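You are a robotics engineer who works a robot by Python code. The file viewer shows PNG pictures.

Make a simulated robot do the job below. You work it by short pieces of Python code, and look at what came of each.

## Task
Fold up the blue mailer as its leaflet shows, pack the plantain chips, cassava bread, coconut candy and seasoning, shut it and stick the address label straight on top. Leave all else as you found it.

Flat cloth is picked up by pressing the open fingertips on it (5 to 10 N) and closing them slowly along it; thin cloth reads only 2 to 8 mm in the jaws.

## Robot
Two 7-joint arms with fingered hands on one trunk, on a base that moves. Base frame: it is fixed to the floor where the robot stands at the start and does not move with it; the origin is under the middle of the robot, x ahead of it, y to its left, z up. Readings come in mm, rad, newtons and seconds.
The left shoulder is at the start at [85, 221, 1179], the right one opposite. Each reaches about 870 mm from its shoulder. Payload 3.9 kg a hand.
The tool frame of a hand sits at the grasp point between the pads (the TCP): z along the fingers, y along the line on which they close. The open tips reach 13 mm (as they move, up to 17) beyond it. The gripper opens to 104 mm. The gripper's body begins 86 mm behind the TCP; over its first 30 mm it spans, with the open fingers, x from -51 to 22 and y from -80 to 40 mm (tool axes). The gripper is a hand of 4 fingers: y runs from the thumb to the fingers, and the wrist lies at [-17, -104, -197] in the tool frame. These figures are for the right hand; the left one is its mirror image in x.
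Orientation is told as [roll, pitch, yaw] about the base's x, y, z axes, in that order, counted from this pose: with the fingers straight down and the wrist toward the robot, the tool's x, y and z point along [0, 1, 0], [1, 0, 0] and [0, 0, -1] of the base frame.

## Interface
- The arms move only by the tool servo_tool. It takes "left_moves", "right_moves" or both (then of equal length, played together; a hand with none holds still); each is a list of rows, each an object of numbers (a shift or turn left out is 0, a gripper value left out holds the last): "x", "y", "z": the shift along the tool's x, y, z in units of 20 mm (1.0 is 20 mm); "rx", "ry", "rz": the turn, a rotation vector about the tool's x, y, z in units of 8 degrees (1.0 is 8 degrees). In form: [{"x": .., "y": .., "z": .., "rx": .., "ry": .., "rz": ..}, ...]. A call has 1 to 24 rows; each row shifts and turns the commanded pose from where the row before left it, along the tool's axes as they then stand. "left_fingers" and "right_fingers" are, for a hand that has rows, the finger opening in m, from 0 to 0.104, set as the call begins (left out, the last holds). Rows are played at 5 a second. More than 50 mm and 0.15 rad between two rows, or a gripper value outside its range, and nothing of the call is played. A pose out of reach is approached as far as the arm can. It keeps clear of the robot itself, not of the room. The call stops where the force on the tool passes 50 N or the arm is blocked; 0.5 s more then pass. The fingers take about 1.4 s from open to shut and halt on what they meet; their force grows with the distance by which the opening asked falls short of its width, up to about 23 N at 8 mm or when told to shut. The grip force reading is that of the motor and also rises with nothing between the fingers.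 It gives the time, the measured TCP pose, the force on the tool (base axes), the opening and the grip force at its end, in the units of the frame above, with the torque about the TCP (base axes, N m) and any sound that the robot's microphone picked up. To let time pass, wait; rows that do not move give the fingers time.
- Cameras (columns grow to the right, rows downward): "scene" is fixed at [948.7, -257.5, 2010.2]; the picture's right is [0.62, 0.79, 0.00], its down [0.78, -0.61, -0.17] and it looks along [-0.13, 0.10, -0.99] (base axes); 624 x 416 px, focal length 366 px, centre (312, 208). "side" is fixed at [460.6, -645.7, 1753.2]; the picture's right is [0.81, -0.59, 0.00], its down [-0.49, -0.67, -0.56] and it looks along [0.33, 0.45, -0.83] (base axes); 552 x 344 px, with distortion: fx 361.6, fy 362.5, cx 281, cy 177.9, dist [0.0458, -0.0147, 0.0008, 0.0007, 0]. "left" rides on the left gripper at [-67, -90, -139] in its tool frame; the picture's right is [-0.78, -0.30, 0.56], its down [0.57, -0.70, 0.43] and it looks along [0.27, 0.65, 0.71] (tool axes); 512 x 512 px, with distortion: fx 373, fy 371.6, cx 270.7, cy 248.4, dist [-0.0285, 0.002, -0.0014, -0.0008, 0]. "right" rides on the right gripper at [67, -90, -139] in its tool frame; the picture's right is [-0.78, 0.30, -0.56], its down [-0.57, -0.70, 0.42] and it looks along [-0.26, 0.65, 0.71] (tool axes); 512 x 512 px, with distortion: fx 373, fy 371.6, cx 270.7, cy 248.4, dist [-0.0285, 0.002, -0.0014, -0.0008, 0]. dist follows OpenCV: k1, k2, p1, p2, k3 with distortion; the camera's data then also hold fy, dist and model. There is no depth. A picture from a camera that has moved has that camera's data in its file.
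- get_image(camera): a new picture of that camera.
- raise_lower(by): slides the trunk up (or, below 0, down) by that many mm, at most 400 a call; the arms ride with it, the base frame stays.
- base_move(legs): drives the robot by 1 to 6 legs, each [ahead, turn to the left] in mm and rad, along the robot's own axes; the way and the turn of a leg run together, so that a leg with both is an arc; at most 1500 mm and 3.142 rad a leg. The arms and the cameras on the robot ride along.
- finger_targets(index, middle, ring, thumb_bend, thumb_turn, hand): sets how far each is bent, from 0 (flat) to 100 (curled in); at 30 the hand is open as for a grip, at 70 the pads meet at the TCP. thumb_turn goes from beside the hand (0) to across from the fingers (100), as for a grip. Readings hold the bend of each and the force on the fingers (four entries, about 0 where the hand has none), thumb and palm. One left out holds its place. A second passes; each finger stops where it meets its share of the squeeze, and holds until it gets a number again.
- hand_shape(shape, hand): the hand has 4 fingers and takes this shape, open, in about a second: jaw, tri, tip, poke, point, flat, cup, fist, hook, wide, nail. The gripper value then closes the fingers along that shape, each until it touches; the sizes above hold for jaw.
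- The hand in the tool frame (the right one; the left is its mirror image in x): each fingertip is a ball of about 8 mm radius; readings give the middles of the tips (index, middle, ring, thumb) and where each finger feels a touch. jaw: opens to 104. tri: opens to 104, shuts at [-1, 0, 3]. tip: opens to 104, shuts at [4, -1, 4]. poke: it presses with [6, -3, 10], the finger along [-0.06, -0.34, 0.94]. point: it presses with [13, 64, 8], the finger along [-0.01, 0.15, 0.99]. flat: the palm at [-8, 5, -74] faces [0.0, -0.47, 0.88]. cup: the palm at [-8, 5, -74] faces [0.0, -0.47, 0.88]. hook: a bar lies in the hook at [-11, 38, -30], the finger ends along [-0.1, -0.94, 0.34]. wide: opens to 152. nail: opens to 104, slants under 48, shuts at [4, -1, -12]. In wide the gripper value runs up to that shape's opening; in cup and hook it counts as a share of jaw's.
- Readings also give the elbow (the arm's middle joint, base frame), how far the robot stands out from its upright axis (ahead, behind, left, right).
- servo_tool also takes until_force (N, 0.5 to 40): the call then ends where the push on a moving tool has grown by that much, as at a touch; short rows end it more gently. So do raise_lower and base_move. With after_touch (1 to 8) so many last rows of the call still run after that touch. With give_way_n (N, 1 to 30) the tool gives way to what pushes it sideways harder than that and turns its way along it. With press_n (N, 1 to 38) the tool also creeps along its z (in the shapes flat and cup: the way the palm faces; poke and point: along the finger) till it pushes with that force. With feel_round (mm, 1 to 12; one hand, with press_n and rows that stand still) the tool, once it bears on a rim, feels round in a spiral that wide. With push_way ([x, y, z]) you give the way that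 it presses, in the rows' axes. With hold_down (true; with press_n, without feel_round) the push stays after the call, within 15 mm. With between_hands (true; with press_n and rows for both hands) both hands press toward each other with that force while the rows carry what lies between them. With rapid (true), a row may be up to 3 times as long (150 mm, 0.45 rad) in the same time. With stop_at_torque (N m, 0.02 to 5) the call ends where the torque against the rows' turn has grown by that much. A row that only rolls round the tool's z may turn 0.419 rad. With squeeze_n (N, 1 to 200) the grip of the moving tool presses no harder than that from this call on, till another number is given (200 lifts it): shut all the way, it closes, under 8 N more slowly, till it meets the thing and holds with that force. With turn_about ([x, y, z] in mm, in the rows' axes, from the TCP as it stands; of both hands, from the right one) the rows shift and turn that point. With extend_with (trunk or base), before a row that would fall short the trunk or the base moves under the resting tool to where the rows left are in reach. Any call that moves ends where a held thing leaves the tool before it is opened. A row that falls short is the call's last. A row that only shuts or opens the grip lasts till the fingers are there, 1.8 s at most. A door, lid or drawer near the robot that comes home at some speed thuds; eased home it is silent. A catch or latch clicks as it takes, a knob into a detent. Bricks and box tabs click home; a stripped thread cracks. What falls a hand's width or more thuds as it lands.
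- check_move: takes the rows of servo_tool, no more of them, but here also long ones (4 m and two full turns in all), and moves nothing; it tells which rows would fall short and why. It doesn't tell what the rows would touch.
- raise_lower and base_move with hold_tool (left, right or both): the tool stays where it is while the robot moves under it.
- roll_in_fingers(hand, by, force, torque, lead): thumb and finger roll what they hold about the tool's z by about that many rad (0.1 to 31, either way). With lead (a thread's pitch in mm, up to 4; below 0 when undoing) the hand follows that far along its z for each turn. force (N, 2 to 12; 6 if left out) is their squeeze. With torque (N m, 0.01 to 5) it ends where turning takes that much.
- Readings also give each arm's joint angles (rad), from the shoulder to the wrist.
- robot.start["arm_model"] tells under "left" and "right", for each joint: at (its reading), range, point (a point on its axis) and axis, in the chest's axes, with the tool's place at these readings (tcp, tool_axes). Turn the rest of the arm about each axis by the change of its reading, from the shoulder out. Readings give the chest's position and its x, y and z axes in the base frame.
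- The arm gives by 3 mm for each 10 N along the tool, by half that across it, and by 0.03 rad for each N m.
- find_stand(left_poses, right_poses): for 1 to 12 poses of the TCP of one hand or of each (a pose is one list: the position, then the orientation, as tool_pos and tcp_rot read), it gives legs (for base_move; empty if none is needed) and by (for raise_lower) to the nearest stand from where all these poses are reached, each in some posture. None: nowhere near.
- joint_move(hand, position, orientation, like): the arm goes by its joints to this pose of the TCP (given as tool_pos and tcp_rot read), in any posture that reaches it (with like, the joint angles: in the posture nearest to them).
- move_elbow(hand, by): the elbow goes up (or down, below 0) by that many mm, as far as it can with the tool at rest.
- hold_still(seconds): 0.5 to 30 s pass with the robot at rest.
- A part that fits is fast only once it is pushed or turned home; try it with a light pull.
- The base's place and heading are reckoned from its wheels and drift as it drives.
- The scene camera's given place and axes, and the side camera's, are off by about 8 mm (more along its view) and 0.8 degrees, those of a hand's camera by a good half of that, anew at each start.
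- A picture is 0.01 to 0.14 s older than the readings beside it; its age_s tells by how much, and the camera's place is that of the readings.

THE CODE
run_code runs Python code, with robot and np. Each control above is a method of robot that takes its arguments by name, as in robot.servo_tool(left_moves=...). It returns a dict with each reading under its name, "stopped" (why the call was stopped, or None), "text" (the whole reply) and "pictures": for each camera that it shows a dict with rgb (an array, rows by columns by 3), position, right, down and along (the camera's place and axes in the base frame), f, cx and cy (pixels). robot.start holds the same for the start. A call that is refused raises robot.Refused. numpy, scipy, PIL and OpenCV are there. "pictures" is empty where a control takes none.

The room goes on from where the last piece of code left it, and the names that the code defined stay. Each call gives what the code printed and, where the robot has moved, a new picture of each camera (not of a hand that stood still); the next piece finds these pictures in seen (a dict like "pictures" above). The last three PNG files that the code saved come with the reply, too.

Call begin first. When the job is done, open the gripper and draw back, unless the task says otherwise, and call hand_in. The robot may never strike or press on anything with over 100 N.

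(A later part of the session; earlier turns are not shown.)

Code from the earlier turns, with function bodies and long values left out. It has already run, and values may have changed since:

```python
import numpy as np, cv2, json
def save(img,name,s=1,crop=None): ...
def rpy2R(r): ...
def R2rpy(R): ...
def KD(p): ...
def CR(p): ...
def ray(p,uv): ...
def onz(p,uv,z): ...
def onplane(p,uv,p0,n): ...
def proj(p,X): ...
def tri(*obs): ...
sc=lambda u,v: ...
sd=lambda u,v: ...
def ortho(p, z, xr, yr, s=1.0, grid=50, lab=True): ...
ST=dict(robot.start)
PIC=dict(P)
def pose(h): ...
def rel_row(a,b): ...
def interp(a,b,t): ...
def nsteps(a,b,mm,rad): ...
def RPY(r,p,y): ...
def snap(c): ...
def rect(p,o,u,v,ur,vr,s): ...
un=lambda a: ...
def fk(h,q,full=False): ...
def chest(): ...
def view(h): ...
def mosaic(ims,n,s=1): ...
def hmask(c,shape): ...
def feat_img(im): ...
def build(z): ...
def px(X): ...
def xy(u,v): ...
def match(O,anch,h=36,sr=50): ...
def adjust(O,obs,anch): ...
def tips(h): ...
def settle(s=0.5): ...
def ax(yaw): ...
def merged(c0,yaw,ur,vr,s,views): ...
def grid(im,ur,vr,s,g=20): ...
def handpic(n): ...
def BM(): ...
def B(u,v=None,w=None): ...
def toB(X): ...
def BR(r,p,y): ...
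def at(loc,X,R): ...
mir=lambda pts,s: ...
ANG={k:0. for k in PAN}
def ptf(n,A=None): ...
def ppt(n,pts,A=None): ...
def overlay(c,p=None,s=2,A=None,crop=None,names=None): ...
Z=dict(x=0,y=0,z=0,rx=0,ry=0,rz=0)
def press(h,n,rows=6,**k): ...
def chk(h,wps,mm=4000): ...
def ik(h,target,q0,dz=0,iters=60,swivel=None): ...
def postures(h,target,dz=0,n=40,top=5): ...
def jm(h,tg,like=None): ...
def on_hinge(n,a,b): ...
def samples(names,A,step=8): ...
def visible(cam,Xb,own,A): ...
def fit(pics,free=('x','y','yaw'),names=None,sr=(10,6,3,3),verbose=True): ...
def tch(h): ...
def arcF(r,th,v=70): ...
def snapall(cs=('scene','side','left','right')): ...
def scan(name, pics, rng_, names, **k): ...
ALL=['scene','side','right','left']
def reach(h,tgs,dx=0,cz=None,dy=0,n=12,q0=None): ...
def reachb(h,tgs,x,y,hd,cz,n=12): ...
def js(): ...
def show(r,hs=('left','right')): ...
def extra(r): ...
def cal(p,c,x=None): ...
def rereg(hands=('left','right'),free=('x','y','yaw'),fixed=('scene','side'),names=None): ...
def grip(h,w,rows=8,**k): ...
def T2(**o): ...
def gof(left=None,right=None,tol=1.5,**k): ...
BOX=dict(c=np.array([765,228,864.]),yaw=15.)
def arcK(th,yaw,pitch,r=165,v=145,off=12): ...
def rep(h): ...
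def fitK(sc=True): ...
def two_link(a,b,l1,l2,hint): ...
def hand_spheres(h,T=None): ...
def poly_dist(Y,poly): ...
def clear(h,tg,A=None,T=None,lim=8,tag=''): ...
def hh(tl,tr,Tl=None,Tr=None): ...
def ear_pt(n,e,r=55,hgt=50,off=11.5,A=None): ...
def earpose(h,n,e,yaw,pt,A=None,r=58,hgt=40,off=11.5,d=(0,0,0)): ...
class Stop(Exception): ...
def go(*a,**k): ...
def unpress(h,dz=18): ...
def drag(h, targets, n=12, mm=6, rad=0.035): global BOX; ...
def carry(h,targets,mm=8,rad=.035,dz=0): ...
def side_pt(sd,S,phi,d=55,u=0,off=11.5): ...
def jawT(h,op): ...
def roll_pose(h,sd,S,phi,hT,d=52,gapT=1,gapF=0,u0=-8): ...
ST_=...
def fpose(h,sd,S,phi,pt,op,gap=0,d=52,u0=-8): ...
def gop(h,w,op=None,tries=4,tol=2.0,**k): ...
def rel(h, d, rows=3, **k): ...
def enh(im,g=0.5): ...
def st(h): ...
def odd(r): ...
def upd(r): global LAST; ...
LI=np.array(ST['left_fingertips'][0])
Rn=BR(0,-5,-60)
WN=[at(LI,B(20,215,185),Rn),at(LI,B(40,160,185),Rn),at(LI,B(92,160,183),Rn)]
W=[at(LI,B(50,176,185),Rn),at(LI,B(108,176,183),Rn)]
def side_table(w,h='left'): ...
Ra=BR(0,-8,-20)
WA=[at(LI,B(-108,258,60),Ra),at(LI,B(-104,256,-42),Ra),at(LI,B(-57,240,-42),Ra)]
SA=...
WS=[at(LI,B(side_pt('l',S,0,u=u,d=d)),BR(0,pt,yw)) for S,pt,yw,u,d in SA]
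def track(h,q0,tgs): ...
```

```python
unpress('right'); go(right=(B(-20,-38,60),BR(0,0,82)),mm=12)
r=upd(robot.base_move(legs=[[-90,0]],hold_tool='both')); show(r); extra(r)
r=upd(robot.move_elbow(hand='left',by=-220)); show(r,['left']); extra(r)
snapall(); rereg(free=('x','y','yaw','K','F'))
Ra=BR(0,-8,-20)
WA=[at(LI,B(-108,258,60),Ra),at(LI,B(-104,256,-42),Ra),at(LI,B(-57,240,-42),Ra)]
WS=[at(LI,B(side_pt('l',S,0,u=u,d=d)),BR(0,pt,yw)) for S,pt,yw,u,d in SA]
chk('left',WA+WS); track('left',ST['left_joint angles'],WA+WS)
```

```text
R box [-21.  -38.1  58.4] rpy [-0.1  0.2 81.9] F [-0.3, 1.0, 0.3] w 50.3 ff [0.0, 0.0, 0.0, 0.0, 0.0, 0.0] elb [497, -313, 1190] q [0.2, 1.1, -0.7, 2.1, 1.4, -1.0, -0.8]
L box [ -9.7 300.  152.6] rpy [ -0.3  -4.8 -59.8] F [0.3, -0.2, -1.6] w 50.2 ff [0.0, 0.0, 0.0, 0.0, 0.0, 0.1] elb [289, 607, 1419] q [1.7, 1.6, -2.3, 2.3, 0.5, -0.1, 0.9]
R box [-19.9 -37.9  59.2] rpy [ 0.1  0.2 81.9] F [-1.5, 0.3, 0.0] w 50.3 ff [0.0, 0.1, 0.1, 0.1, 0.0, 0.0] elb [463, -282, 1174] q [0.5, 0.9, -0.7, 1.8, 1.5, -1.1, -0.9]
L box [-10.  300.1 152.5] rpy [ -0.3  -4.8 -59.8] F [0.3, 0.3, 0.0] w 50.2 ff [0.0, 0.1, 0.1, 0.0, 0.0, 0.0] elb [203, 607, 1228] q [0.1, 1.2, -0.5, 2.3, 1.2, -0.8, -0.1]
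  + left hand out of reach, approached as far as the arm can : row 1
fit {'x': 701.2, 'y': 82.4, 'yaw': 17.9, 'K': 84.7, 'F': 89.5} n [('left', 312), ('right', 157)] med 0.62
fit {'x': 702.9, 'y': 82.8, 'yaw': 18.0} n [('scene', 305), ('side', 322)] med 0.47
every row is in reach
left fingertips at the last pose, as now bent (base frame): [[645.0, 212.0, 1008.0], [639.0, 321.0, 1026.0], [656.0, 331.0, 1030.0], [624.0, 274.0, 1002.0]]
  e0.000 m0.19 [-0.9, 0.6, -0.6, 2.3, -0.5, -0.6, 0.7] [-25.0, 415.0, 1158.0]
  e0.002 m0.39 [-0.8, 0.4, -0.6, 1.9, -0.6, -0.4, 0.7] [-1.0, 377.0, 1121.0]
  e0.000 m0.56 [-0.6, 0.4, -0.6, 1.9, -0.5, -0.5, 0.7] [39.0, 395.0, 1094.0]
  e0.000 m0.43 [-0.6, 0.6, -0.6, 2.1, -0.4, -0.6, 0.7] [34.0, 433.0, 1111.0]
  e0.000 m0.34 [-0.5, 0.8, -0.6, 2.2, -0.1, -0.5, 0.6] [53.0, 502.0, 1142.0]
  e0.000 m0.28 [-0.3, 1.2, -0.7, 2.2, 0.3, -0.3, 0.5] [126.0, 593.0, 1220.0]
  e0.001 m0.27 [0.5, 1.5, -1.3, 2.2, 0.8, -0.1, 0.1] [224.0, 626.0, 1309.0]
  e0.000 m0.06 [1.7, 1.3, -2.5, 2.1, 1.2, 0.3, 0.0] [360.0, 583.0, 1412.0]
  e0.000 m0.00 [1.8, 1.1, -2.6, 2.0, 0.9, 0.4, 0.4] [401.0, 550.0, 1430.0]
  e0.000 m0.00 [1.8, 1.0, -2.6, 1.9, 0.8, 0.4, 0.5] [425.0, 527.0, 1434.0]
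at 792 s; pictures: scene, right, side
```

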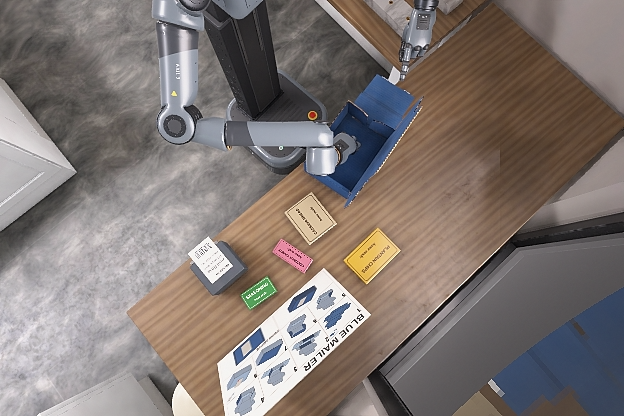

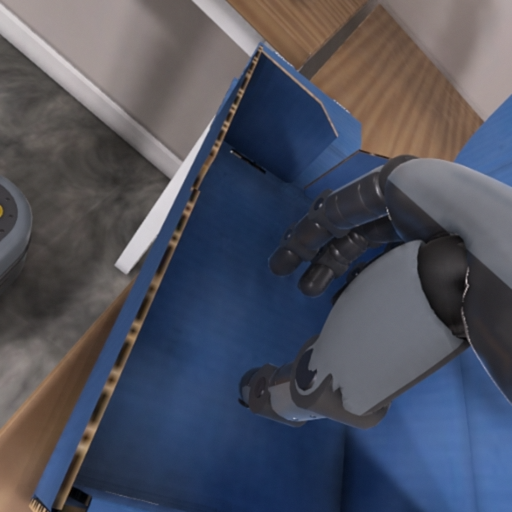

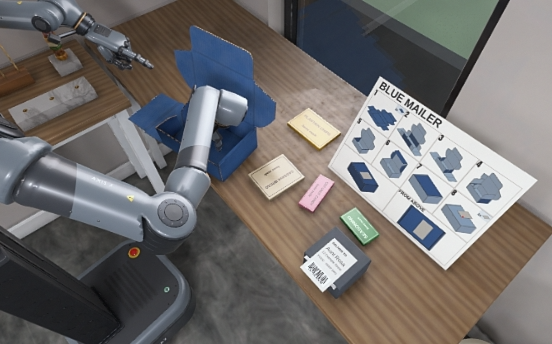

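```python
HOLD=(B(-20,-38,15),BR(0,0,82))
gof(right=HOLD,mm=15); r=press('right',14); assert r['right_wrist_force'][2]>8
go(left=[at(LI,B(-50,240,130),BR(0,-6,-40)),WA[0]],mm=20); gof(left=WA[1],mm=12,until_force=4)
go(left=WA[2],mm=8,until_force=4); rep('left')
for w in WS[:4]:
    go(left=w,mm=7,rad=.08,verbose=False); rep('left')
print(ST['left_joint angles']); chk('left',WS[4:])
```

```text
R box [-18.7 -39.   14.6] rpy [-0.3 -0.1 82. ] F [-0.7, 0.1, -0.1] w 50.3 ff [0.1, 0.0, 0.0, 0.0, 0.0, 0.0] elb [457, -271, 1162] q [0.4, 0.9, -0.8, 1.7, 1.5, -1.1, -1.0]
R box [-19.1 -38.4  12.2] rpy [-0.5 -0.3 82. ] F [-1.0, -2.3, 13.4] w 50.6 ff [4.5, 3.1, 0.1, 0.0, 6.5, 0.1] elb [455, -265, 1160] q [0.4, 0.8, -0.8, 1.7, 1.5, -1.1, -1.0]
L box [-188.6  303.5   22.6] rpy [  0.   -7.9 -20.1] F [0.3, -0.7, 0.0] w 50.2 ff [0.1, 0.0, 0.0, 0.1, 0.1, 0.1] elb [-27, 394, 1157] q [-0.9, 0.5, -0.6, 2.3, -0.4, -0.6, 0.5]
L box [-185.   302.4  -78.7] rpy [ -0.2  -8.  -19.6] F [0.4, 0.4, 0.0] w 50.2 ff [0.0, 0.1, 0.1, 0.0, 0.0, 0.0] elb [-5, 358, 1121] q [-0.8, 0.3, -0.5, 2.0, -0.5, -0.4, 0.6]
L box [-137.4  286.5  -81.4] rpy [  0.1  -7.9 -20.1] F [-0.3, 0.9, 0.1] w 50.2 ff [0.1, 0.1, 0.1, 0.0, 0.0, 0.0] elb [38, 372, 1090] q [-0.6, 0.3, -0.6, 1.9, -0.4, -0.5, 0.5]
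   l tips [[-58.0, 239.0, -44.0], [-147.0, 302.0, -27.0], [-119.0, 260.0, -51.0]] F [-0.08, 0.28, 0.44] ff [0.0, 0.0, 0.0, 0.0, 0.1, 0.0] touch [] elb [38.0, 372.0, 1090.0]
   l tips [[-57.0, 243.0, 8.0], [-145.0, 310.0, 22.0], [-119.0, 267.0, -1.0]] F [-0.62, -0.49, -1.01] ff [1.0, 0.0, 0.0, 0.0, 0.0, 0.0] touch [[-78.0, 252.0, 28.0], None, None, None] elb [25.0, 406.0, 1106.0]
   l tips [[-53.0, 247.0, 34.0], [-129.0, 328.0, 46.0], [-110.0, 282.0, 23.0]] F [-0.6, 0.21, -0.34] ff [0.9, 0.0, 0.1, 0.0, 0.1, 0.1] touch [[-76.0, 263.0, 56.0], None, None, None] elb [46.0, 485.0, 1131.0]
   l tips [[-45.0, 245.0, 68.0], [-93.0, 346.0, 80.0], [-89.0, 295.0, 58.0]] F [0.57, 0.62, -0.98] ff [0.9, 0.0, 0.1, 0.0, 0.0, 0.1] touch [[-44.0, 236.0, 70.0], None, None, None] elb [122.0, 593.0, 1210.0]
   l tips [[-41.0, 229.0, 105.0], [-58.0, 339.0, 115.0], [-68.0, 289.0, 93.0]] F [-0.26, 0.82, -0.82] ff [1.0, 0.0, 0.1, 0.0, 0.0, 0.0] touch [[-42.0, 220.0, 108.0], None, None, None] elb [218.0, 623.0, 1306.0]
[0.391, 1.538, -1.199, 2.262, 0.981, -0.134, -0.033]
every row is in reach
left fingertips at the last pose, as now bent (base frame): [[647.0, 207.0, 1010.0], [641.0, 318.0, 1025.0], [658.0, 327.0, 1030.0], [626.0, 270.0, 1002.0]]
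at 821 s; pictures: scene, right, left, side
```

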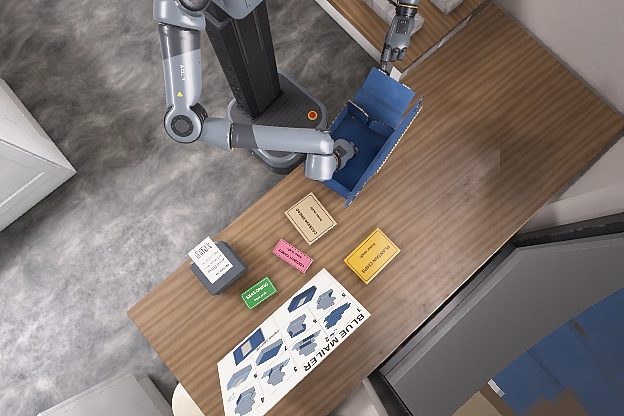

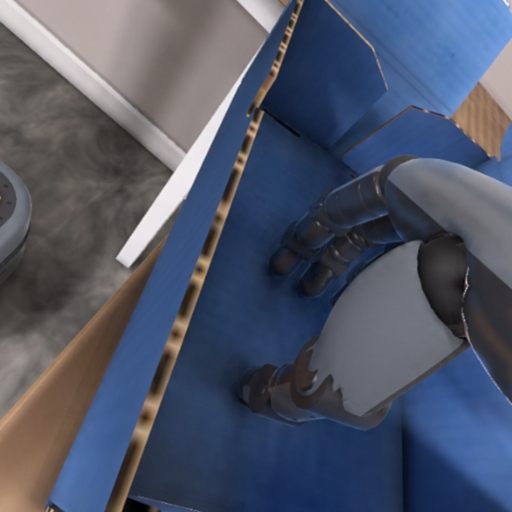

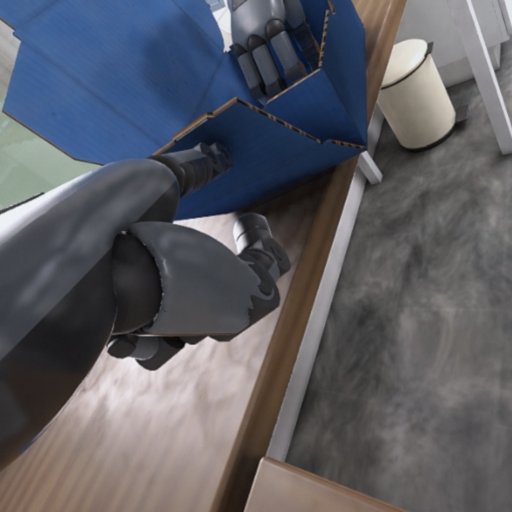

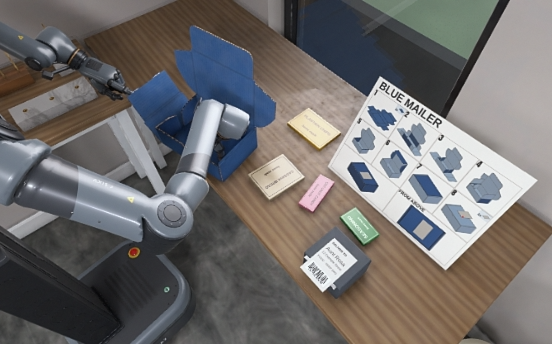

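```python
r=upd(robot.move_elbow(hand='left',by=-110)); show(r,['left']); extra(r)
RA=[(15,-6,55),(30,-3,55),(45,0,53),(60,4,50),(75,9,50),(90,15,50),(105,22,50),(118,28,50)]
WS=[at(LI,B(side_pt('l',S,0,u=u,d=d)),BR(0,pt,yw)) for S,pt,yw,u,d in SA]
WR=[at(LI,B(side_pt('l',91,ph,d=d,u=-8)),BR(0,pt,-90)) for ph,pt,d in RA]
chk('left',WS[4:]+WR)
for w in WS[4:]+WR[:3]:
    go(left=w,mm=7,rad=.08,verbose=False); rep('left')
print(ST['left_joint angles'])
```

```text
L box [-63.2 318.5  61.2] rpy [  0.2 -11.3 -66.3] F [0.2, 1.3, -0.7] w 52.4 ff [0.9, 0.0, 0.0, 0.0, 0.1, 0.1] elb [142, 588, 1198] q [-0.2, 1.2, -0.4, 2.3, 1.2, -0.6, -0.5]
every row is in reach
left fingertips at the last pose, as now bent (base frame): [[675.0, 141.0, 938.0], [678.0, 224.0, 1013.0], [696.0, 231.0, 1019.0], [656.0, 197.0, 970.0]]
   l tips [[-28.0, 195.0, 130.0], [-23.0, 306.0, 138.0], [-43.0, 259.0, 117.0]] F [-0.17, 0.55, -0.12] ff [0.6, 0.0, 0.0, 0.1, 0.0, 0.0] touch [[-31.0, 186.0, 132.0], None, None, None] elb [206.0, 591.0, 1188.0]
   l tips [[-22.0, 163.0, 143.0], [-1.0, 272.0, 153.0], [-28.0, 229.0, 131.0]] F [0.17, 0.89, -0.17] ff [0.7, 0.0, 0.0, 0.0, 0.0, 0.0] touch [[-17.0, 154.0, 146.0], None, None, None] elb [253.0, 584.0, 1179.0]
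   l tips [[-12.0, 135.0, 149.0], [16.0, 245.0, 161.0], [-13.0, 205.0, 138.0]] F [0.12, 0.34, -0.07] ff [0.6, 0.1, 0.0, 0.0, 0.1, 0.1] touch [[-8.0, 127.0, 152.0], None, None, None] elb [289.0, 571.0, 1172.0]
   l tips [[-10.0, 119.0, 149.0], [18.0, 227.0, 166.0], [-11.0, 187.0, 141.0]] F [-0.57, 0.96, 0.25] ff [0.9, 0.0, 0.0, 0.0, 0.0, 0.0] touch [[-6.0, 111.0, 150.0], None, None, None] elb [304.0, 562.0, 1172.0]
   l tips [[-7.0, 102.0, 148.0], [21.0, 208.0, 170.0], [-9.0, 170.0, 143.0]] F [0.12, 1.95, 0.42] ff [1.5, 0.0, 0.0, 0.0, 0.0, 0.0] touch [[-5.0, 93.0, 149.0], None, None, None] elb [318.0, 557.0, 1173.0]
   l tips [[-9.0, 87.0, 142.0], [19.0, 195.0, 165.0], [-11.0, 157.0, 137.0]] F [0.5, 2.2, 0.4] ff [1.8, 0.0, 0.0, 0.0, 0.0, 0.0] touch [[-9.0, 82.0, 138.0], None, None, None] elb [332.0, 549.0, 1169.0]
[0.552, 0.848, -0.771, 1.96, 1.312, -1.103, -0.539]
at 836 s; pictures: scene, left, side
```

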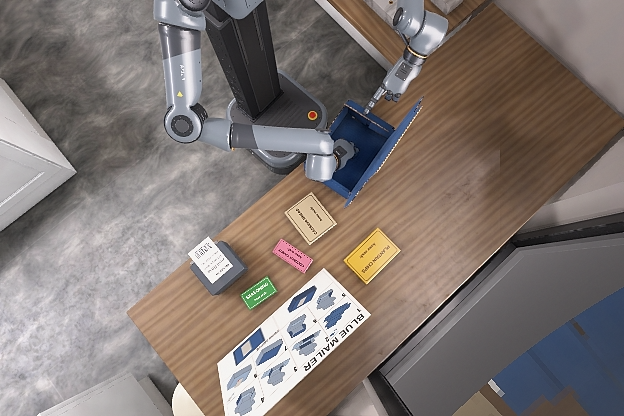

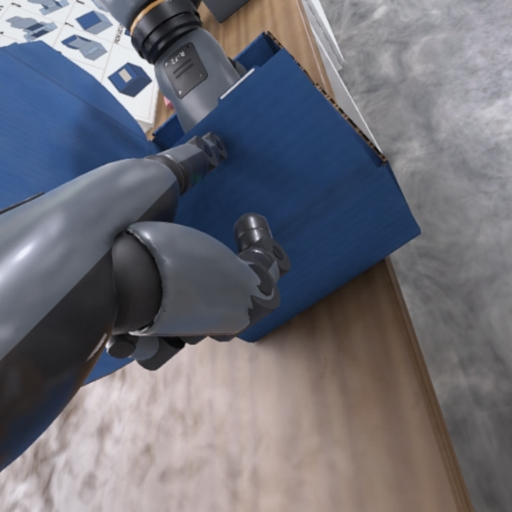

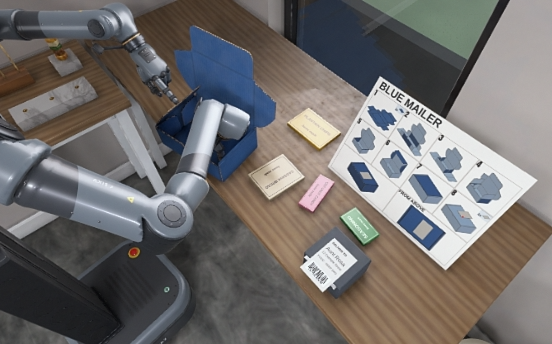

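```python
for w in WR[3:]:
    go(left=w,mm=6,verbose=False); rep('left')
go(left=[WR[6],WR[5],at(LI,B(-8,85,130),BR(0,12,-90)),at(LI,B(-8,115,160),BR(0,5,-90)),at(LI,B(-8,140,215),BR(0,0,-90))],mm=8)
upd(robot.hand_shape(shape='jaw',hand='left')); settle(2); print(ST['left_fingertips'],ST['left_gripper_width'])
snapall(); ANG.update(Sl=71,Pl=45,Il=28)
fit(ALL,free=('x','y','yaw','Sl','Il','K','F'),sr=(8,6,4,3))
save(mosaic([overlay('left',s=1.4),overlay('right',s=1.4)],2),'a.png')
```

```text
l tips [[-8.0, 82.0, 126.0], [22.0, 183.0, 162.0], [-8.0, 148.0, 131.0]] F [-0.72, 1.47, 1.77] ff [2.3, 0.1, 0.0, 0.1, 0.0, 0.0] touch [[-6.0, 76.0, 122.0], None, None, None] elb [353.0, 542.0, 1173.0]
   l tips [[-9.0, 73.0, 114.0], [20.0, 170.0, 159.0], [-10.0, 138.0, 125.0]] F [-0.36, 1.48, 1.64] ff [2.1, 0.0, 0.0, 0.0, 0.0, 0.1] touch [[-10.0, 69.0, 108.0], None, None, None] elb [369.0, 528.0, 1172.0]
   l tips [[-8.0, 61.0, 104.0], [20.0, 159.0, 157.0], [-9.0, 131.0, 119.0]] F [-0.87, 0.99, 1.54] ff [1.5, 0.0, 0.0, 0.0, 0.0, 0.0] touch [[-7.0, 60.0, 99.0], None, None, None] elb [387.0, 520.0, 1179.0]
   l tips [[-9.0, 70.0, 84.0], [19.0, 152.0, 153.0], [-11.0, 129.0, 112.0]] F [0.07, -0.62, 2.15] ff [1.8, 0.0, 0.0, 0.0, 0.0, 0.0] touch [[-9.0, 70.0, 78.0], None, None, None] elb [402.0, 499.0, 1181.0]
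   l tips [[-8.0, 72.0, 73.0], [20.0, 145.0, 149.0], [-10.0, 126.0, 106.0]] F [0.03, -1.86, 4.36] ff [4.9, 0.0, 0.1, 0.0, 0.0, 0.1] touch [[-8.0, 75.0, 67.0], None, None, None] elb [418.0, 486.0, 1183.0]
L box [  9.3 234.6 192.9] rpy [  0.1   0.7 -89.9] F [-0.3, -0.1, 0.8] w 50.5 ff [0.1, 0.0, 0.1, 0.0, 0.1, 0.0] elb [319, 580, 1206] q [0.6, 1.0, -0.6, 2.1, 1.5, -1.2, -0.5]
[[-12.0, 59.4, 2.7], [11.4, 60.4, 4.1], [34.8, 59.8, -0.3], [-1.6, -59.6, 1.0]] 96.3
fit {'x': 700.9, 'y': 82.9, 'yaw': 17.9, 'Sl': 70.4, 'Il': 27.9, 'K': 88.2, 'F': 89.4} n [('scene', 249), ('side', 369), ('right', 174), ('left', 269)] med 0.5
at 857 s; pictures: scene, left, side, a.png
```

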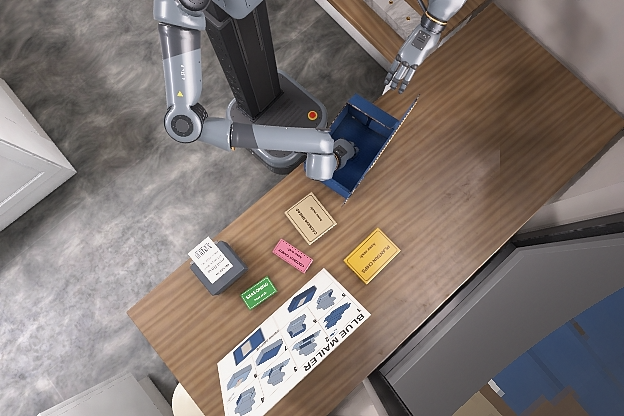

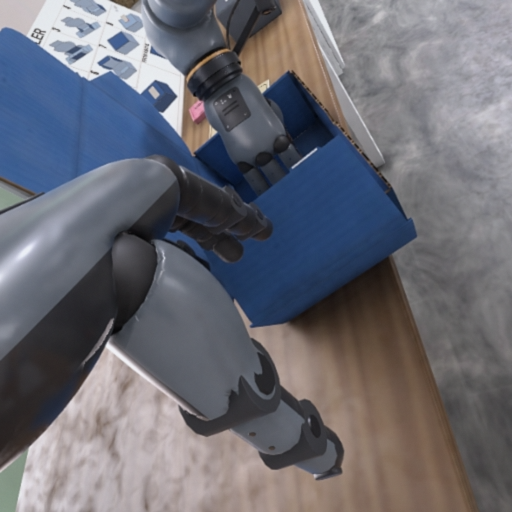

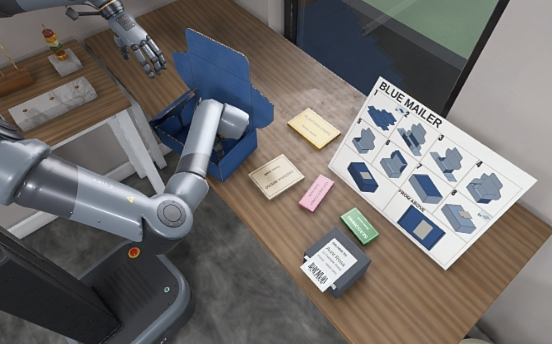

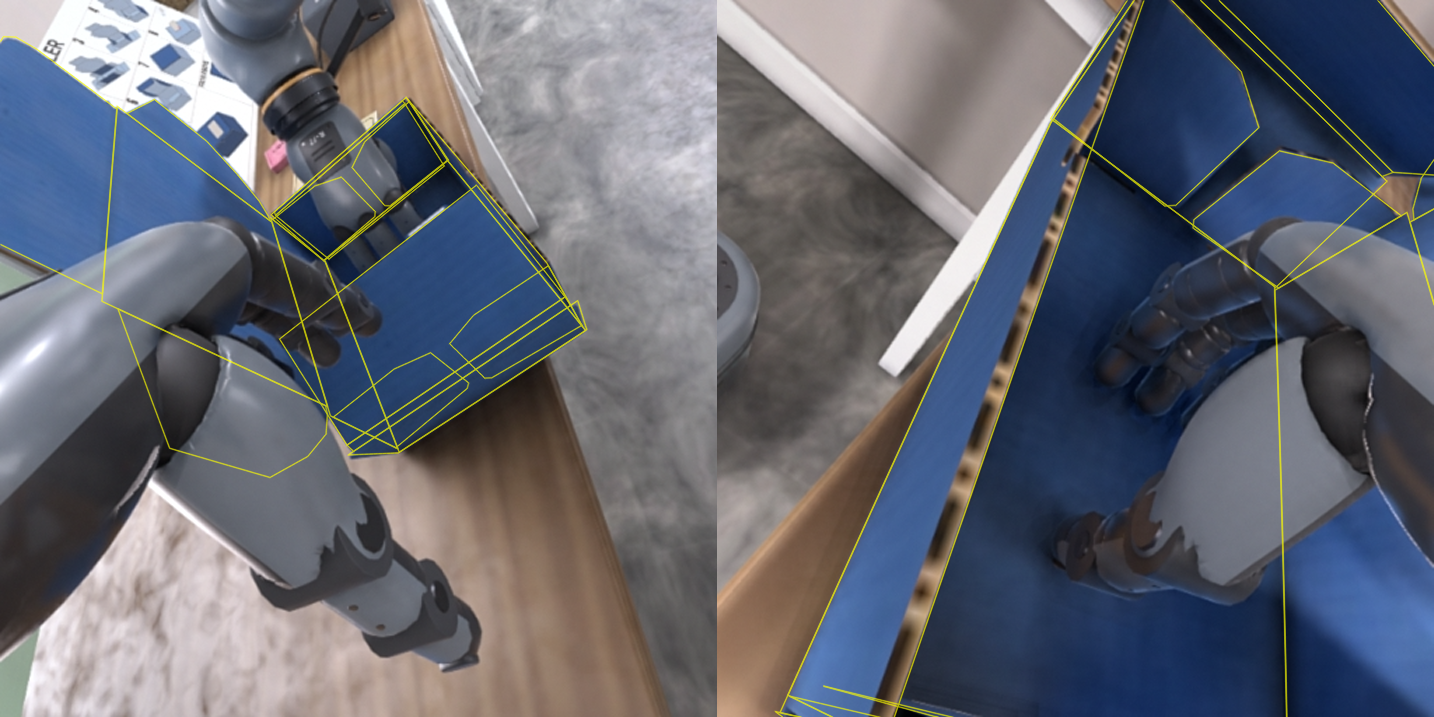

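```python
PRE=[fpose('left','l',71,73,-35,90,gap=45),fpose('left','l',71,73,-40,90,gap=8),fpose('left','l',81,73,-40,90),fpose('left','l',90,78,-38,80)]
RP=[roll_pose('left','l',S_,ph,hT,gapT=gT+1,gapF=gF)[:2] for S_,ph,hT,gT,gF in ST_]
chk('left',[w for w,o in PRE+RP[4:]])
gof(left=PRE[0][0],lf=90)
for w,op in PRE[1:]+RP[4:10]:
    gop('left',w,op,mm=5,rad=.06,squeeze_n=8,tries=2,tol=2.5); rep('left')
st('left')
```

```text
every row is in reach
left fingertips at the last pose, as now bent (base frame): [[662.0, 134.0, 896.0], [684.0, 140.0, 895.0], [707.0, 148.0, 899.0], [635.0, 251.0, 895.0]]
L box [ -9.8 189.6 133.8] rpy [  0.1 -34.6 -89.7] F [0.0, 0.1, 0.4] w 90.4 ff [0.0, 0.0, 0.0, 0.0, 0.1, 0.1] elb [249, 542, 1126] q [0.2, 0.8, -0.4, 1.9, 1.9, -1.0, -1.1]
   l tips [[-23.0, 121.0, 130.0], [1.0, 121.0, 130.0], [-10.0, 204.0, 61.0]] F [0.05, 0.08, -0.26] ff [0.0, 0.0, 0.0, 0.0, 0.0, 0.0] touch [] elb [259.0, 512.0, 1100.0]
   l tips [[-20.0, 94.0, 121.0], [3.0, 94.0, 121.0], [-8.0, 177.0, 53.0]] F [-0.03, 0.1, 0.56] ff [0.0, 0.2, 0.1, 0.0, 0.0, 0.1] touch [] elb [268.0, 497.0, 1092.0]
   l tips [[-19.0, 75.0, 109.0], [3.0, 75.0, 110.0], [-8.0, 153.0, 50.0]] F [0.14, -0.11, 0.27] ff [0.2, 0.4, 0.0, 0.1, 0.0, 0.0] touch [None, [5.0, 69.0, 104.0], None, None] elb [283.0, 492.0, 1097.0]
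   l tips [[-18.0, 69.0, 95.0], [4.0, 68.0, 94.0], [-6.0, 141.0, 53.0]] F [0.43, -0.07, 0.8] ff [0.0, 1.0, 0.0, 0.0, 0.0, 0.0] touch [None, [4.0, 64.0, 87.0], None, None] elb [296.0, 501.0, 1104.0]
   l tips [[-17.0, 68.0, 81.0], [4.0, 68.0, 80.0], [-7.0, 141.0, 50.0]] F [-0.15, -0.49, 0.82] ff [0.3, 1.0, 0.0, 0.1, 0.0, 0.1] touch [[-18.0, 69.0, 74.0], [6.0, 65.0, 72.0], None, None] elb [311.0, 505.0, 1113.0]
   l tips [[-19.0, 69.0, 67.0], [2.0, 69.0, 66.0], [-9.0, 140.0, 47.0]] F [0.92, -0.16, 2.82] ff [0.4, 2.1, 0.0, 0.0, 0.1, 0.0] touch [None, [2.0, 68.0, 58.0], None, None] elb [322.0, 507.0, 1121.0]
   l tips [[-17.0, 77.0, 53.0], [4.0, 77.0, 54.0], [-8.0, 142.0, 43.0]] F [-0.06, -2.08, 1.73] ff [1.2, 1.3, 0.0, 0.0, 0.0, 0.0] touch [[-18.0, 81.0, 49.0], [4.0, 81.0, 49.0], None, None] elb [330.0, 502.0, 1123.0]
   l tips [[-16.0, 84.0, 45.0], [3.0, 83.0, 46.0], [-8.0, 141.0, 41.0]] F [0.48, -1.92, 0.7] ff [1.1, 0.9, 0.0, 0.1, 0.1, 0.0] touch [[-16.0, 89.0, 41.0], [4.0, 89.0, 42.0], None, None] elb [342.0, 501.0, 1126.0]
   l tips [[-18.0, 93.0, 38.0], [4.0, 93.0, 38.0], [-8.0, 141.0, 35.0]] F [0.72, -1.55, 1.26] ff [1.0, 1.3, 0.0, 0.0, 0.0, 0.0] touch [[-18.0, 98.0, 36.0], [3.0, 98.0, 35.0], None, None] elb [346.0, 495.0, 1129.0]
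   l tips [[-18.0, 92.0, 38.0], [4.0, 93.0, 37.0], [-8.0, 141.0, 35.0]] F [0.48, -1.86, 0.91] ff [1.0, 1.1, 0.0, 0.0, 0.0, 0.0] touch [[-17.0, 98.0, 34.0], [3.0, 98.0, 35.0], None, None] elb [346.0, 495.0, 1129.0]
    w 32.5 tcp [ -8.  116.   39.7] tq [-0.03, -0.01, -0.02] pitch [ -0.2  -4.  -72.2]
at 891 s; pictures: scene, left, side
```

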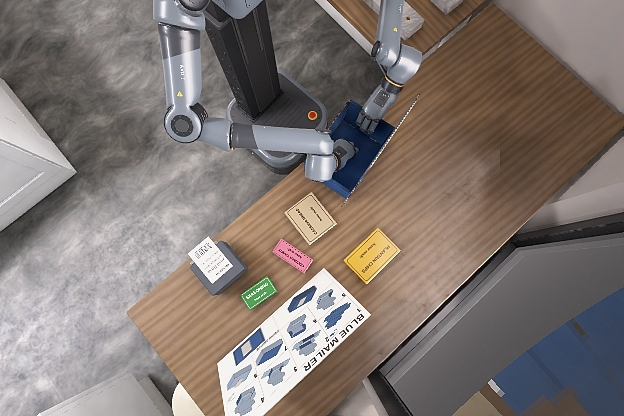

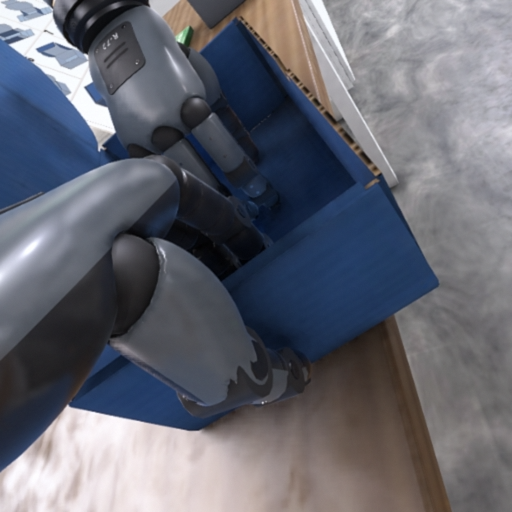

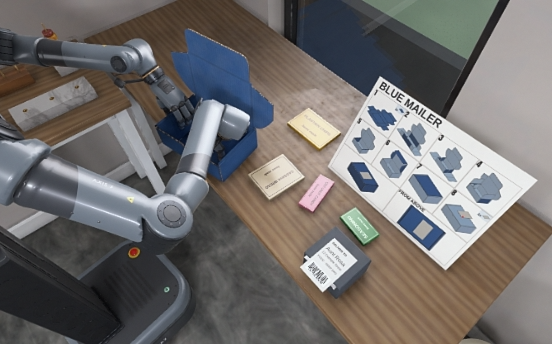

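```python
snapall()
rep('left'); rep('right')
print(BOX, ANG)
```

```text
l tips [[-17.0, 92.0, 37.0], [3.0, 93.0, 37.0], [-8.0, 141.0, 35.0]] F [0.48, -2.37, 0.52] ff [0.9, 1.3, 0.0, 0.1, 0.0, 0.0] touch [[-17.0, 99.0, 35.0], [3.0, 98.0, 35.0], None, None] elb [346.0, 495.0, 1129.0]
   r tips [[-23.0, -4.0, 8.0], [-2.0, -6.0, 8.0], [-21.0, -71.0, 9.0]] F [-0.81, 0.73, 14.71] ff [1.2, 3.7, 0.0, 0.0, 10.0, 0.0] touch [[-26.0, -2.0, -0.0], [-3.0, -7.0, -0.0], None, [-27.0, -74.0, -2.0]] elb [458.0, -269.0, 1156.0]
{'c': array([700.9,  82.9, 864. ]), 'yaw': 17.907621559260456} {'floor': 0.0, 'F': 89.42073966666204, 'K': 88.20846135401368, 'L': -1.760096203217666, 'T': 0.17691370431731743, 'Efl': 93.5678810829598, 'Ekl': 96.04423543198533, 'Wl': 0.15331791216638793, 'Sl': 70.39569180750824, 'Pl': 45, 'Il': 27.92762336360796, 'Efr': 90, 'Ekr': 90, 'Wr': 0, 'Sr': 90, 'Pr': 90, 'Ir': 90}
at 892 s; pictures: scene, side
```

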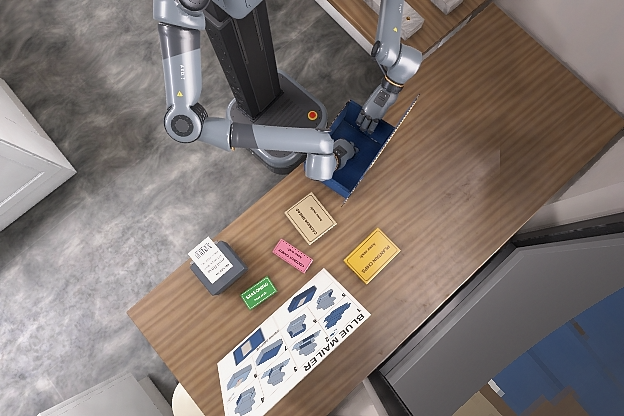

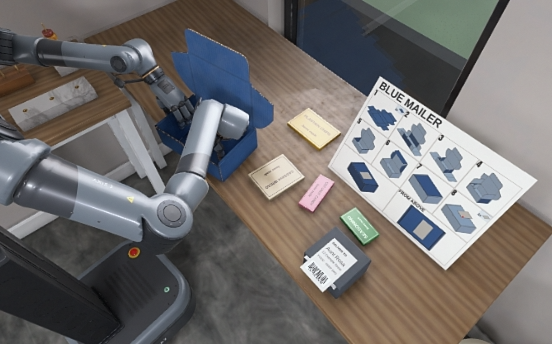

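```python
st('left')
r=rel('left',(0,5,-3)); st('left')
r=grip('left',0,squeeze_n=8); st('left')
snapall(); save(mosaic([PIC['left']['rgb'],PIC['right']['rgb']],2),'a.png',1.3)
```

```text
   l tips [[-17.0, 93.0, 38.0], [3.0, 92.0, 38.0], [-8.0, 141.0, 35.0]] F [0.87, -1.76, 0.45] ff [1.1, 0.9, 0.0, 0.0, 0.1, 0.0] touch [[-17.0, 99.0, 35.0], [2.0, 99.0, 36.0], None, None] elb [346.0, 495.0, 1129.0]
    w 32.0 tcp [ -8.1 116.   39.8] tq [-0.04, -0.02, 0.03] pitch [ -0.2  -4.  -72.2]
   l tips [[-18.0, 96.0, 36.0], [2.0, 96.0, 35.0], [-9.0, 145.0, 33.0]] F [2.35, -4.21, 2.75] ff [2.3, 2.5, 0.1, 0.0, 0.0, 0.0] touch [[-17.0, 102.0, 33.0], [2.0, 103.0, 33.0], None, None] elb [344.0, 502.0, 1129.0]
    w 31.3 tcp [ -8.5 120.2  37.5] tq [-0.05, -0.03, 0.0] pitch [ -0.2  -4.1 -72.2]
L box [ -8.6 120.6  37.3] rpy [ -0.2  -4.1 -90.1] F [2.6, -3.6, 3.0] w 20.2 ff [5.4, 3.7, 1.1, 0.0, 5.3, 0.0] elb [344, 502, 1129] q [0.5, 0.6, -0.9, 1.8, 1.2, -1.0, -0.6]
   l tips [[-18.0, 97.0, 35.0], [2.0, 96.0, 35.0], [-9.0, 132.0, 34.0]] F [1.5, -2.98, 2.63] ff [5.5, 3.7, 1.0, 0.1, 5.4, 0.0] touch [[-17.0, 102.0, 33.0], [2.0, 102.0, 33.0], [23.0, 104.0, 36.0], [-8.0, 126.0, 34.0]] elb [344.0, 502.0, 1129.0]
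    w 20.2 tcp [ -8.6 120.5  37.3] tq [-0.11, -0.04, -0.01] pitch [ -0.2  -4.1 -72.2]
at 898 s; pictures: scene, left, side, a.png
```

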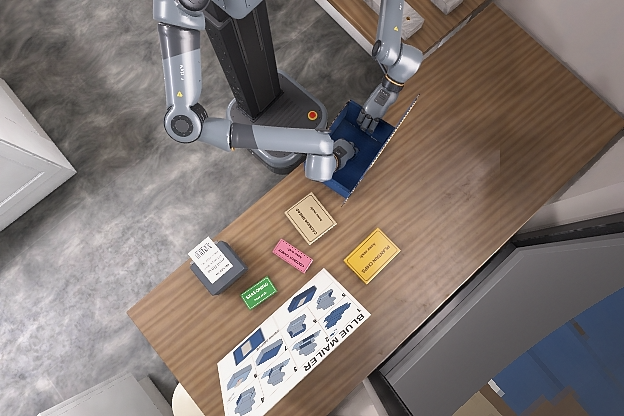

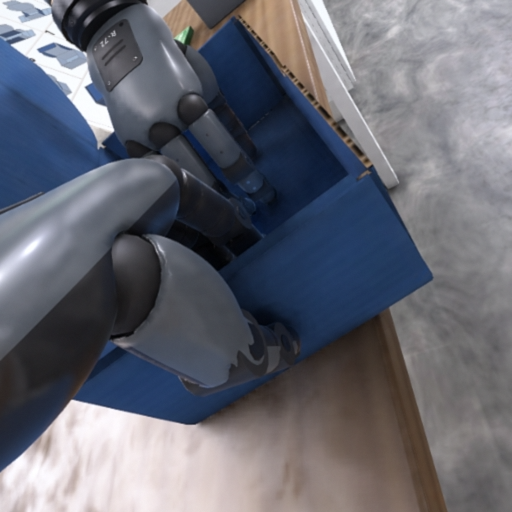

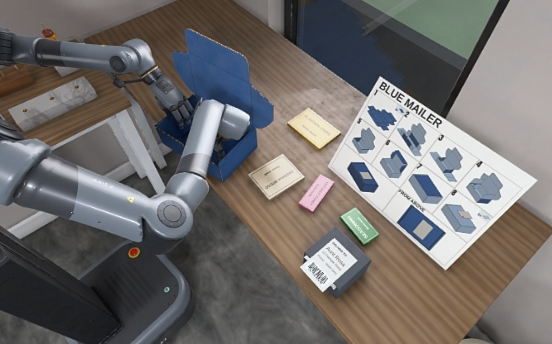

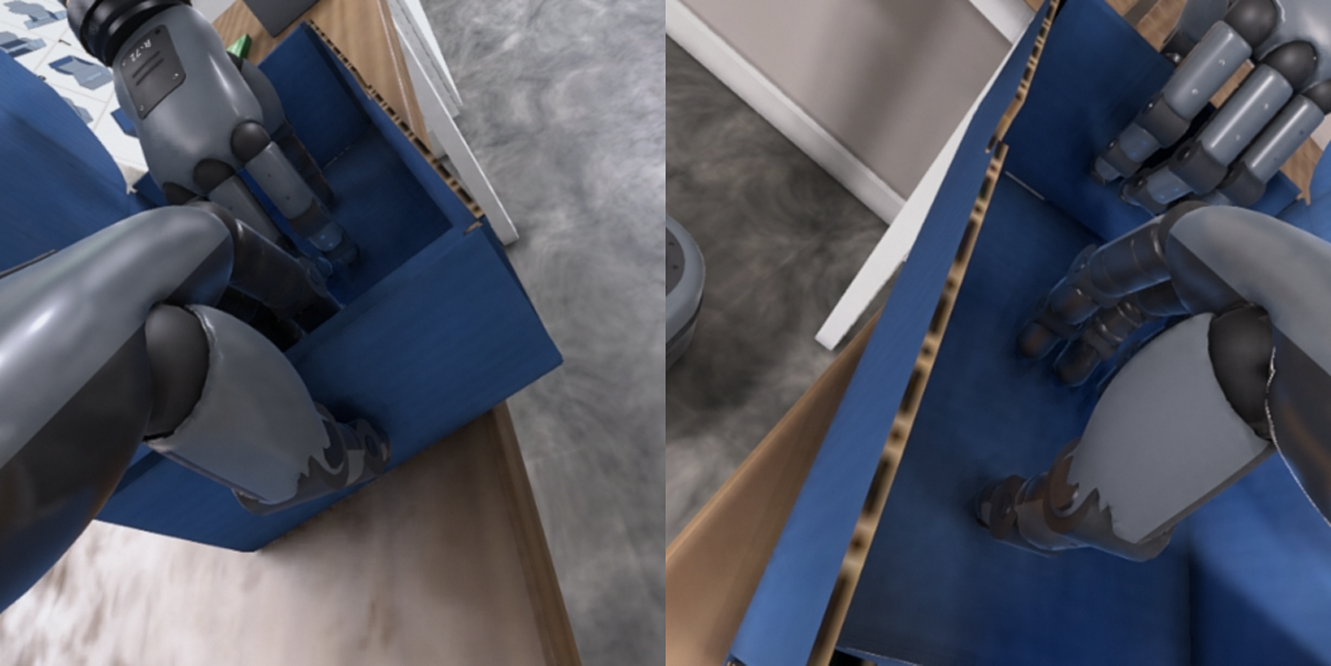

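```python
r=rel('left',(0,0,2)); st('left')
r=grip('left',0,squeeze_n=200); st('left')
for i in range(2):
    r=upd(robot.servo_tool(left_moves=[{**Z,'rx':-.2}]*2)); extra(r); st('left'); print('   Fbox',(BM().T@np.array(ST['left_mean force'])).round(1))
```

```text
l tips [[-17.0, 96.0, 34.0], [2.0, 97.0, 36.0], [-9.0, 132.0, 34.0]] F [2.08, -3.44, 0.84] ff [5.2, 3.5, 0.8, 0.0, 5.1, 0.1] touch [[-19.0, 102.0, 33.0], [2.0, 102.0, 33.0], [22.0, 104.0, 37.0], [-9.0, 125.0, 34.0]] elb [344.0, 502.0, 1129.0]
    w 20.1 tcp [ -8.9 120.7  37.7] tq [-0.06, 0.0, 0.05] pitch [  0.1  -3.8 -72.3]
L box [ -8.5 120.1  37.4] rpy [  0.1  -3.8 -90.2] F [2.0, -3.0, -0.6] w 20.8 ff [11.5, 6.6, 2.9, 0.0, 17.2, 0.1] elb [344, 502, 1129] q [0.5, 0.6, -0.9, 1.8, 1.2, -1.0, -0.6]
   l tips [[-17.0, 97.0, 36.0], [2.0, 96.0, 35.0], [-9.0, 131.0, 35.0]] F [1.74, -2.92, 0.1] ff [11.3, 6.6, 2.9, 0.0, 17.4, 0.1] touch [[-17.0, 102.0, 33.0], [2.0, 102.0, 34.0], [23.0, 104.0, 39.0], [-9.0, 125.0, 35.0]] elb [344.0, 502.0, 1129.0]
    w 20.8 tcp [ -8.4 120.1  37.4] tq [-0.1, -0.05, -0.02] pitch [  0.1  -3.8 -72.3]
   l tips [[-18.0, 100.0, 35.0], [1.0, 99.0, 35.0], [-10.0, 131.0, 33.0]] F [0.79, -0.87, 1.21] ff [10.3, 5.9, 2.5, 0.0, 18.1, 0.1] touch [[-18.0, 104.0, 33.0], [1.0, 105.0, 33.0], [21.0, 106.0, 37.0], [-10.0, 126.0, 34.0]] elb [335.0, 505.0, 1128.0]
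    w 20.0 tcp [ -9.6 122.6  36.3] tq [0.01, -0.05, -0.02] pitch [ -0.1  -6.9 -72.3]
   Fbox [ 0.5 -1.1  1.2]
   l tips [[-17.0, 103.0, 37.0], [2.0, 102.0, 36.0], [-9.0, 131.0, 33.0]] F [1.09, 2.32, -2.39] ff [8.6, 4.3, 2.7, 0.0, 18.5, 0.0] touch [[-17.0, 108.0, 36.0], [2.0, 108.0, 35.0], [23.0, 108.0, 39.0], [-8.0, 125.0, 34.0]] elb [328.0, 505.0, 1123.0]
    w 19.5 tcp [ -8.8 123.3  36.3] tq [0.14, -0.01, -0.06] pitch [  0.1 -10.  -72. ]
   Fbox [ 1.8  1.9 -2.4]
at 905 s; pictures: scene, left, side
```

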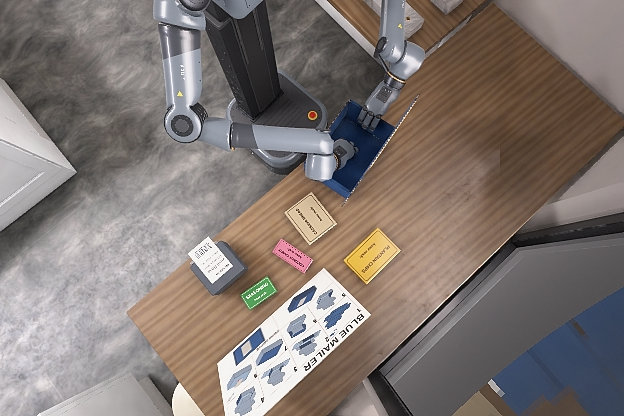

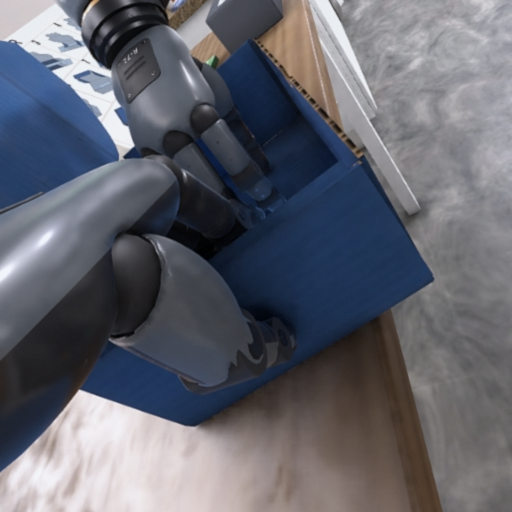

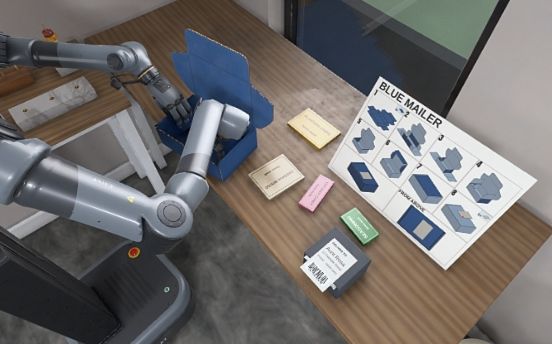

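```python
def fb(h): return (BM().T@np.array(ST[h+'_mean force'])).round(1)
r=rel('left',(0,2.5,0)); st('left'); print('   Fbox',fb('left'))
r=upd(robot.servo_tool(left_moves=[{**Z,'rx':-.15}]*2)); extra(r); st('left'); print('   Fbox',fb('left'))
```

```text
l tips [[-18.0, 103.0, 35.0], [1.0, 102.0, 36.0], [-10.0, 131.0, 33.0]] F [0.15, -1.28, -3.51] ff [9.5, 3.9, 3.1, 0.0, 16.1, 0.0] touch [[-19.0, 107.0, 35.0], [2.0, 108.0, 36.0], [21.0, 110.0, 40.0], [-11.0, 124.0, 33.0]] elb [326.0, 507.0, 1122.0]
    w 16.4 tcp [ -9.8 123.1  36.3] tq [0.08, 0.04, -0.06] pitch [  0. -10. -72.]
   Fbox [-0.3 -1.3 -3.5]
   l tips [[-15.0, 107.0, 37.0], [3.0, 104.0, 37.0], [-8.0, 131.0, 34.0]] F [-2.0, 0.07, -5.16] ff [8.5, 4.1, 2.4, 0.0, 16.2, 0.0] touch [[-16.0, 111.0, 36.0], [4.0, 111.0, 38.0], [24.0, 112.0, 40.0], [-8.0, 124.0, 32.0]] elb [320.0, 507.0, 1121.0]
    w 15.9 tcp [ -7.3 124.4  36.3] tq [0.13, 0.07, -0.07] pitch [ -0.2 -12.4 -72. ]
   Fbox [-1.9  0.7 -5.2]
at 908 s; pictures: scene, left, side
```

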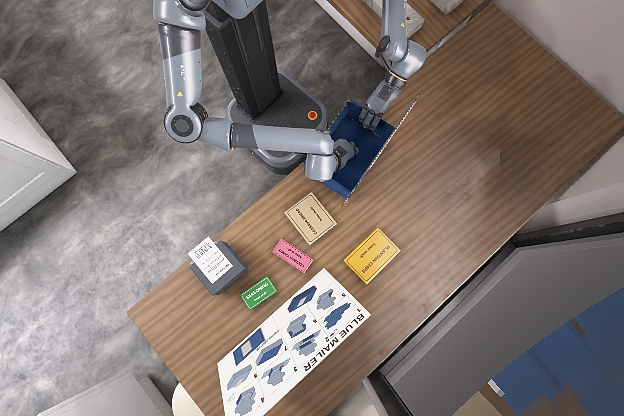

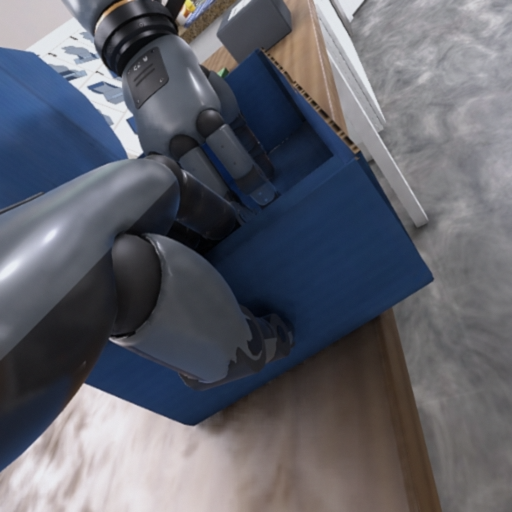

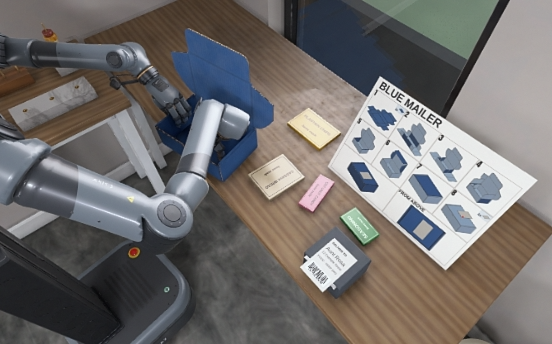

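```python
r=rel('left',(0,2.5,0)); st('left'); print('   Fbox',fb('left'))
r=upd(robot.servo_tool(left_moves=[{**Z,'rx':-.1}]*2)); extra(r); st('left'); print('   Fbox',fb('left'))
snapall(); save(mosaic([PIC['left']['rgb'],PIC['right']['rgb']],2),'a.png',1.3)
```

```text
l tips [[-15.0, 108.0, 38.0], [3.0, 106.0, 38.0], [-8.0, 131.0, 35.0]] F [0.66, -3.51, -5.55] ff [9.3, 4.2, 2.4, 0.1, 13.1, 0.0] touch [[-16.0, 113.0, 38.0], [3.0, 113.0, 38.0], [23.0, 114.0, 43.0], [-8.0, 126.0, 36.0]] elb [321.0, 508.0, 1123.0]
    w 15.8 tcp [ -7.5 126.   37.3] tq [0.08, 0.03, -0.08] pitch [ -0.2 -12.4 -72.1]
   Fbox [-0.5 -3.5 -5.6]
   l tips [[-19.0, 111.0, 38.0], [-0.0, 110.0, 38.0], [-11.0, 131.0, 34.0]] F [0.74, -1.35, -4.93] ff [9.0, 3.4, 2.4, 0.0, 13.8, 0.1] touch [[-19.0, 116.0, 37.0], [1.0, 116.0, 39.0], [21.0, 117.0, 42.0], [-10.0, 126.0, 34.0]] elb [318.0, 510.0, 1121.0]
    w 12.4 tcp [-10.5 127.5  36.8] tq [0.06, 0.01, -0.01] pitch [ -0.1 -13.8 -72.3]
   Fbox [ 0.3 -1.5 -4.9]
at 911 s; pictures: scene, right, left, side, a.png
```

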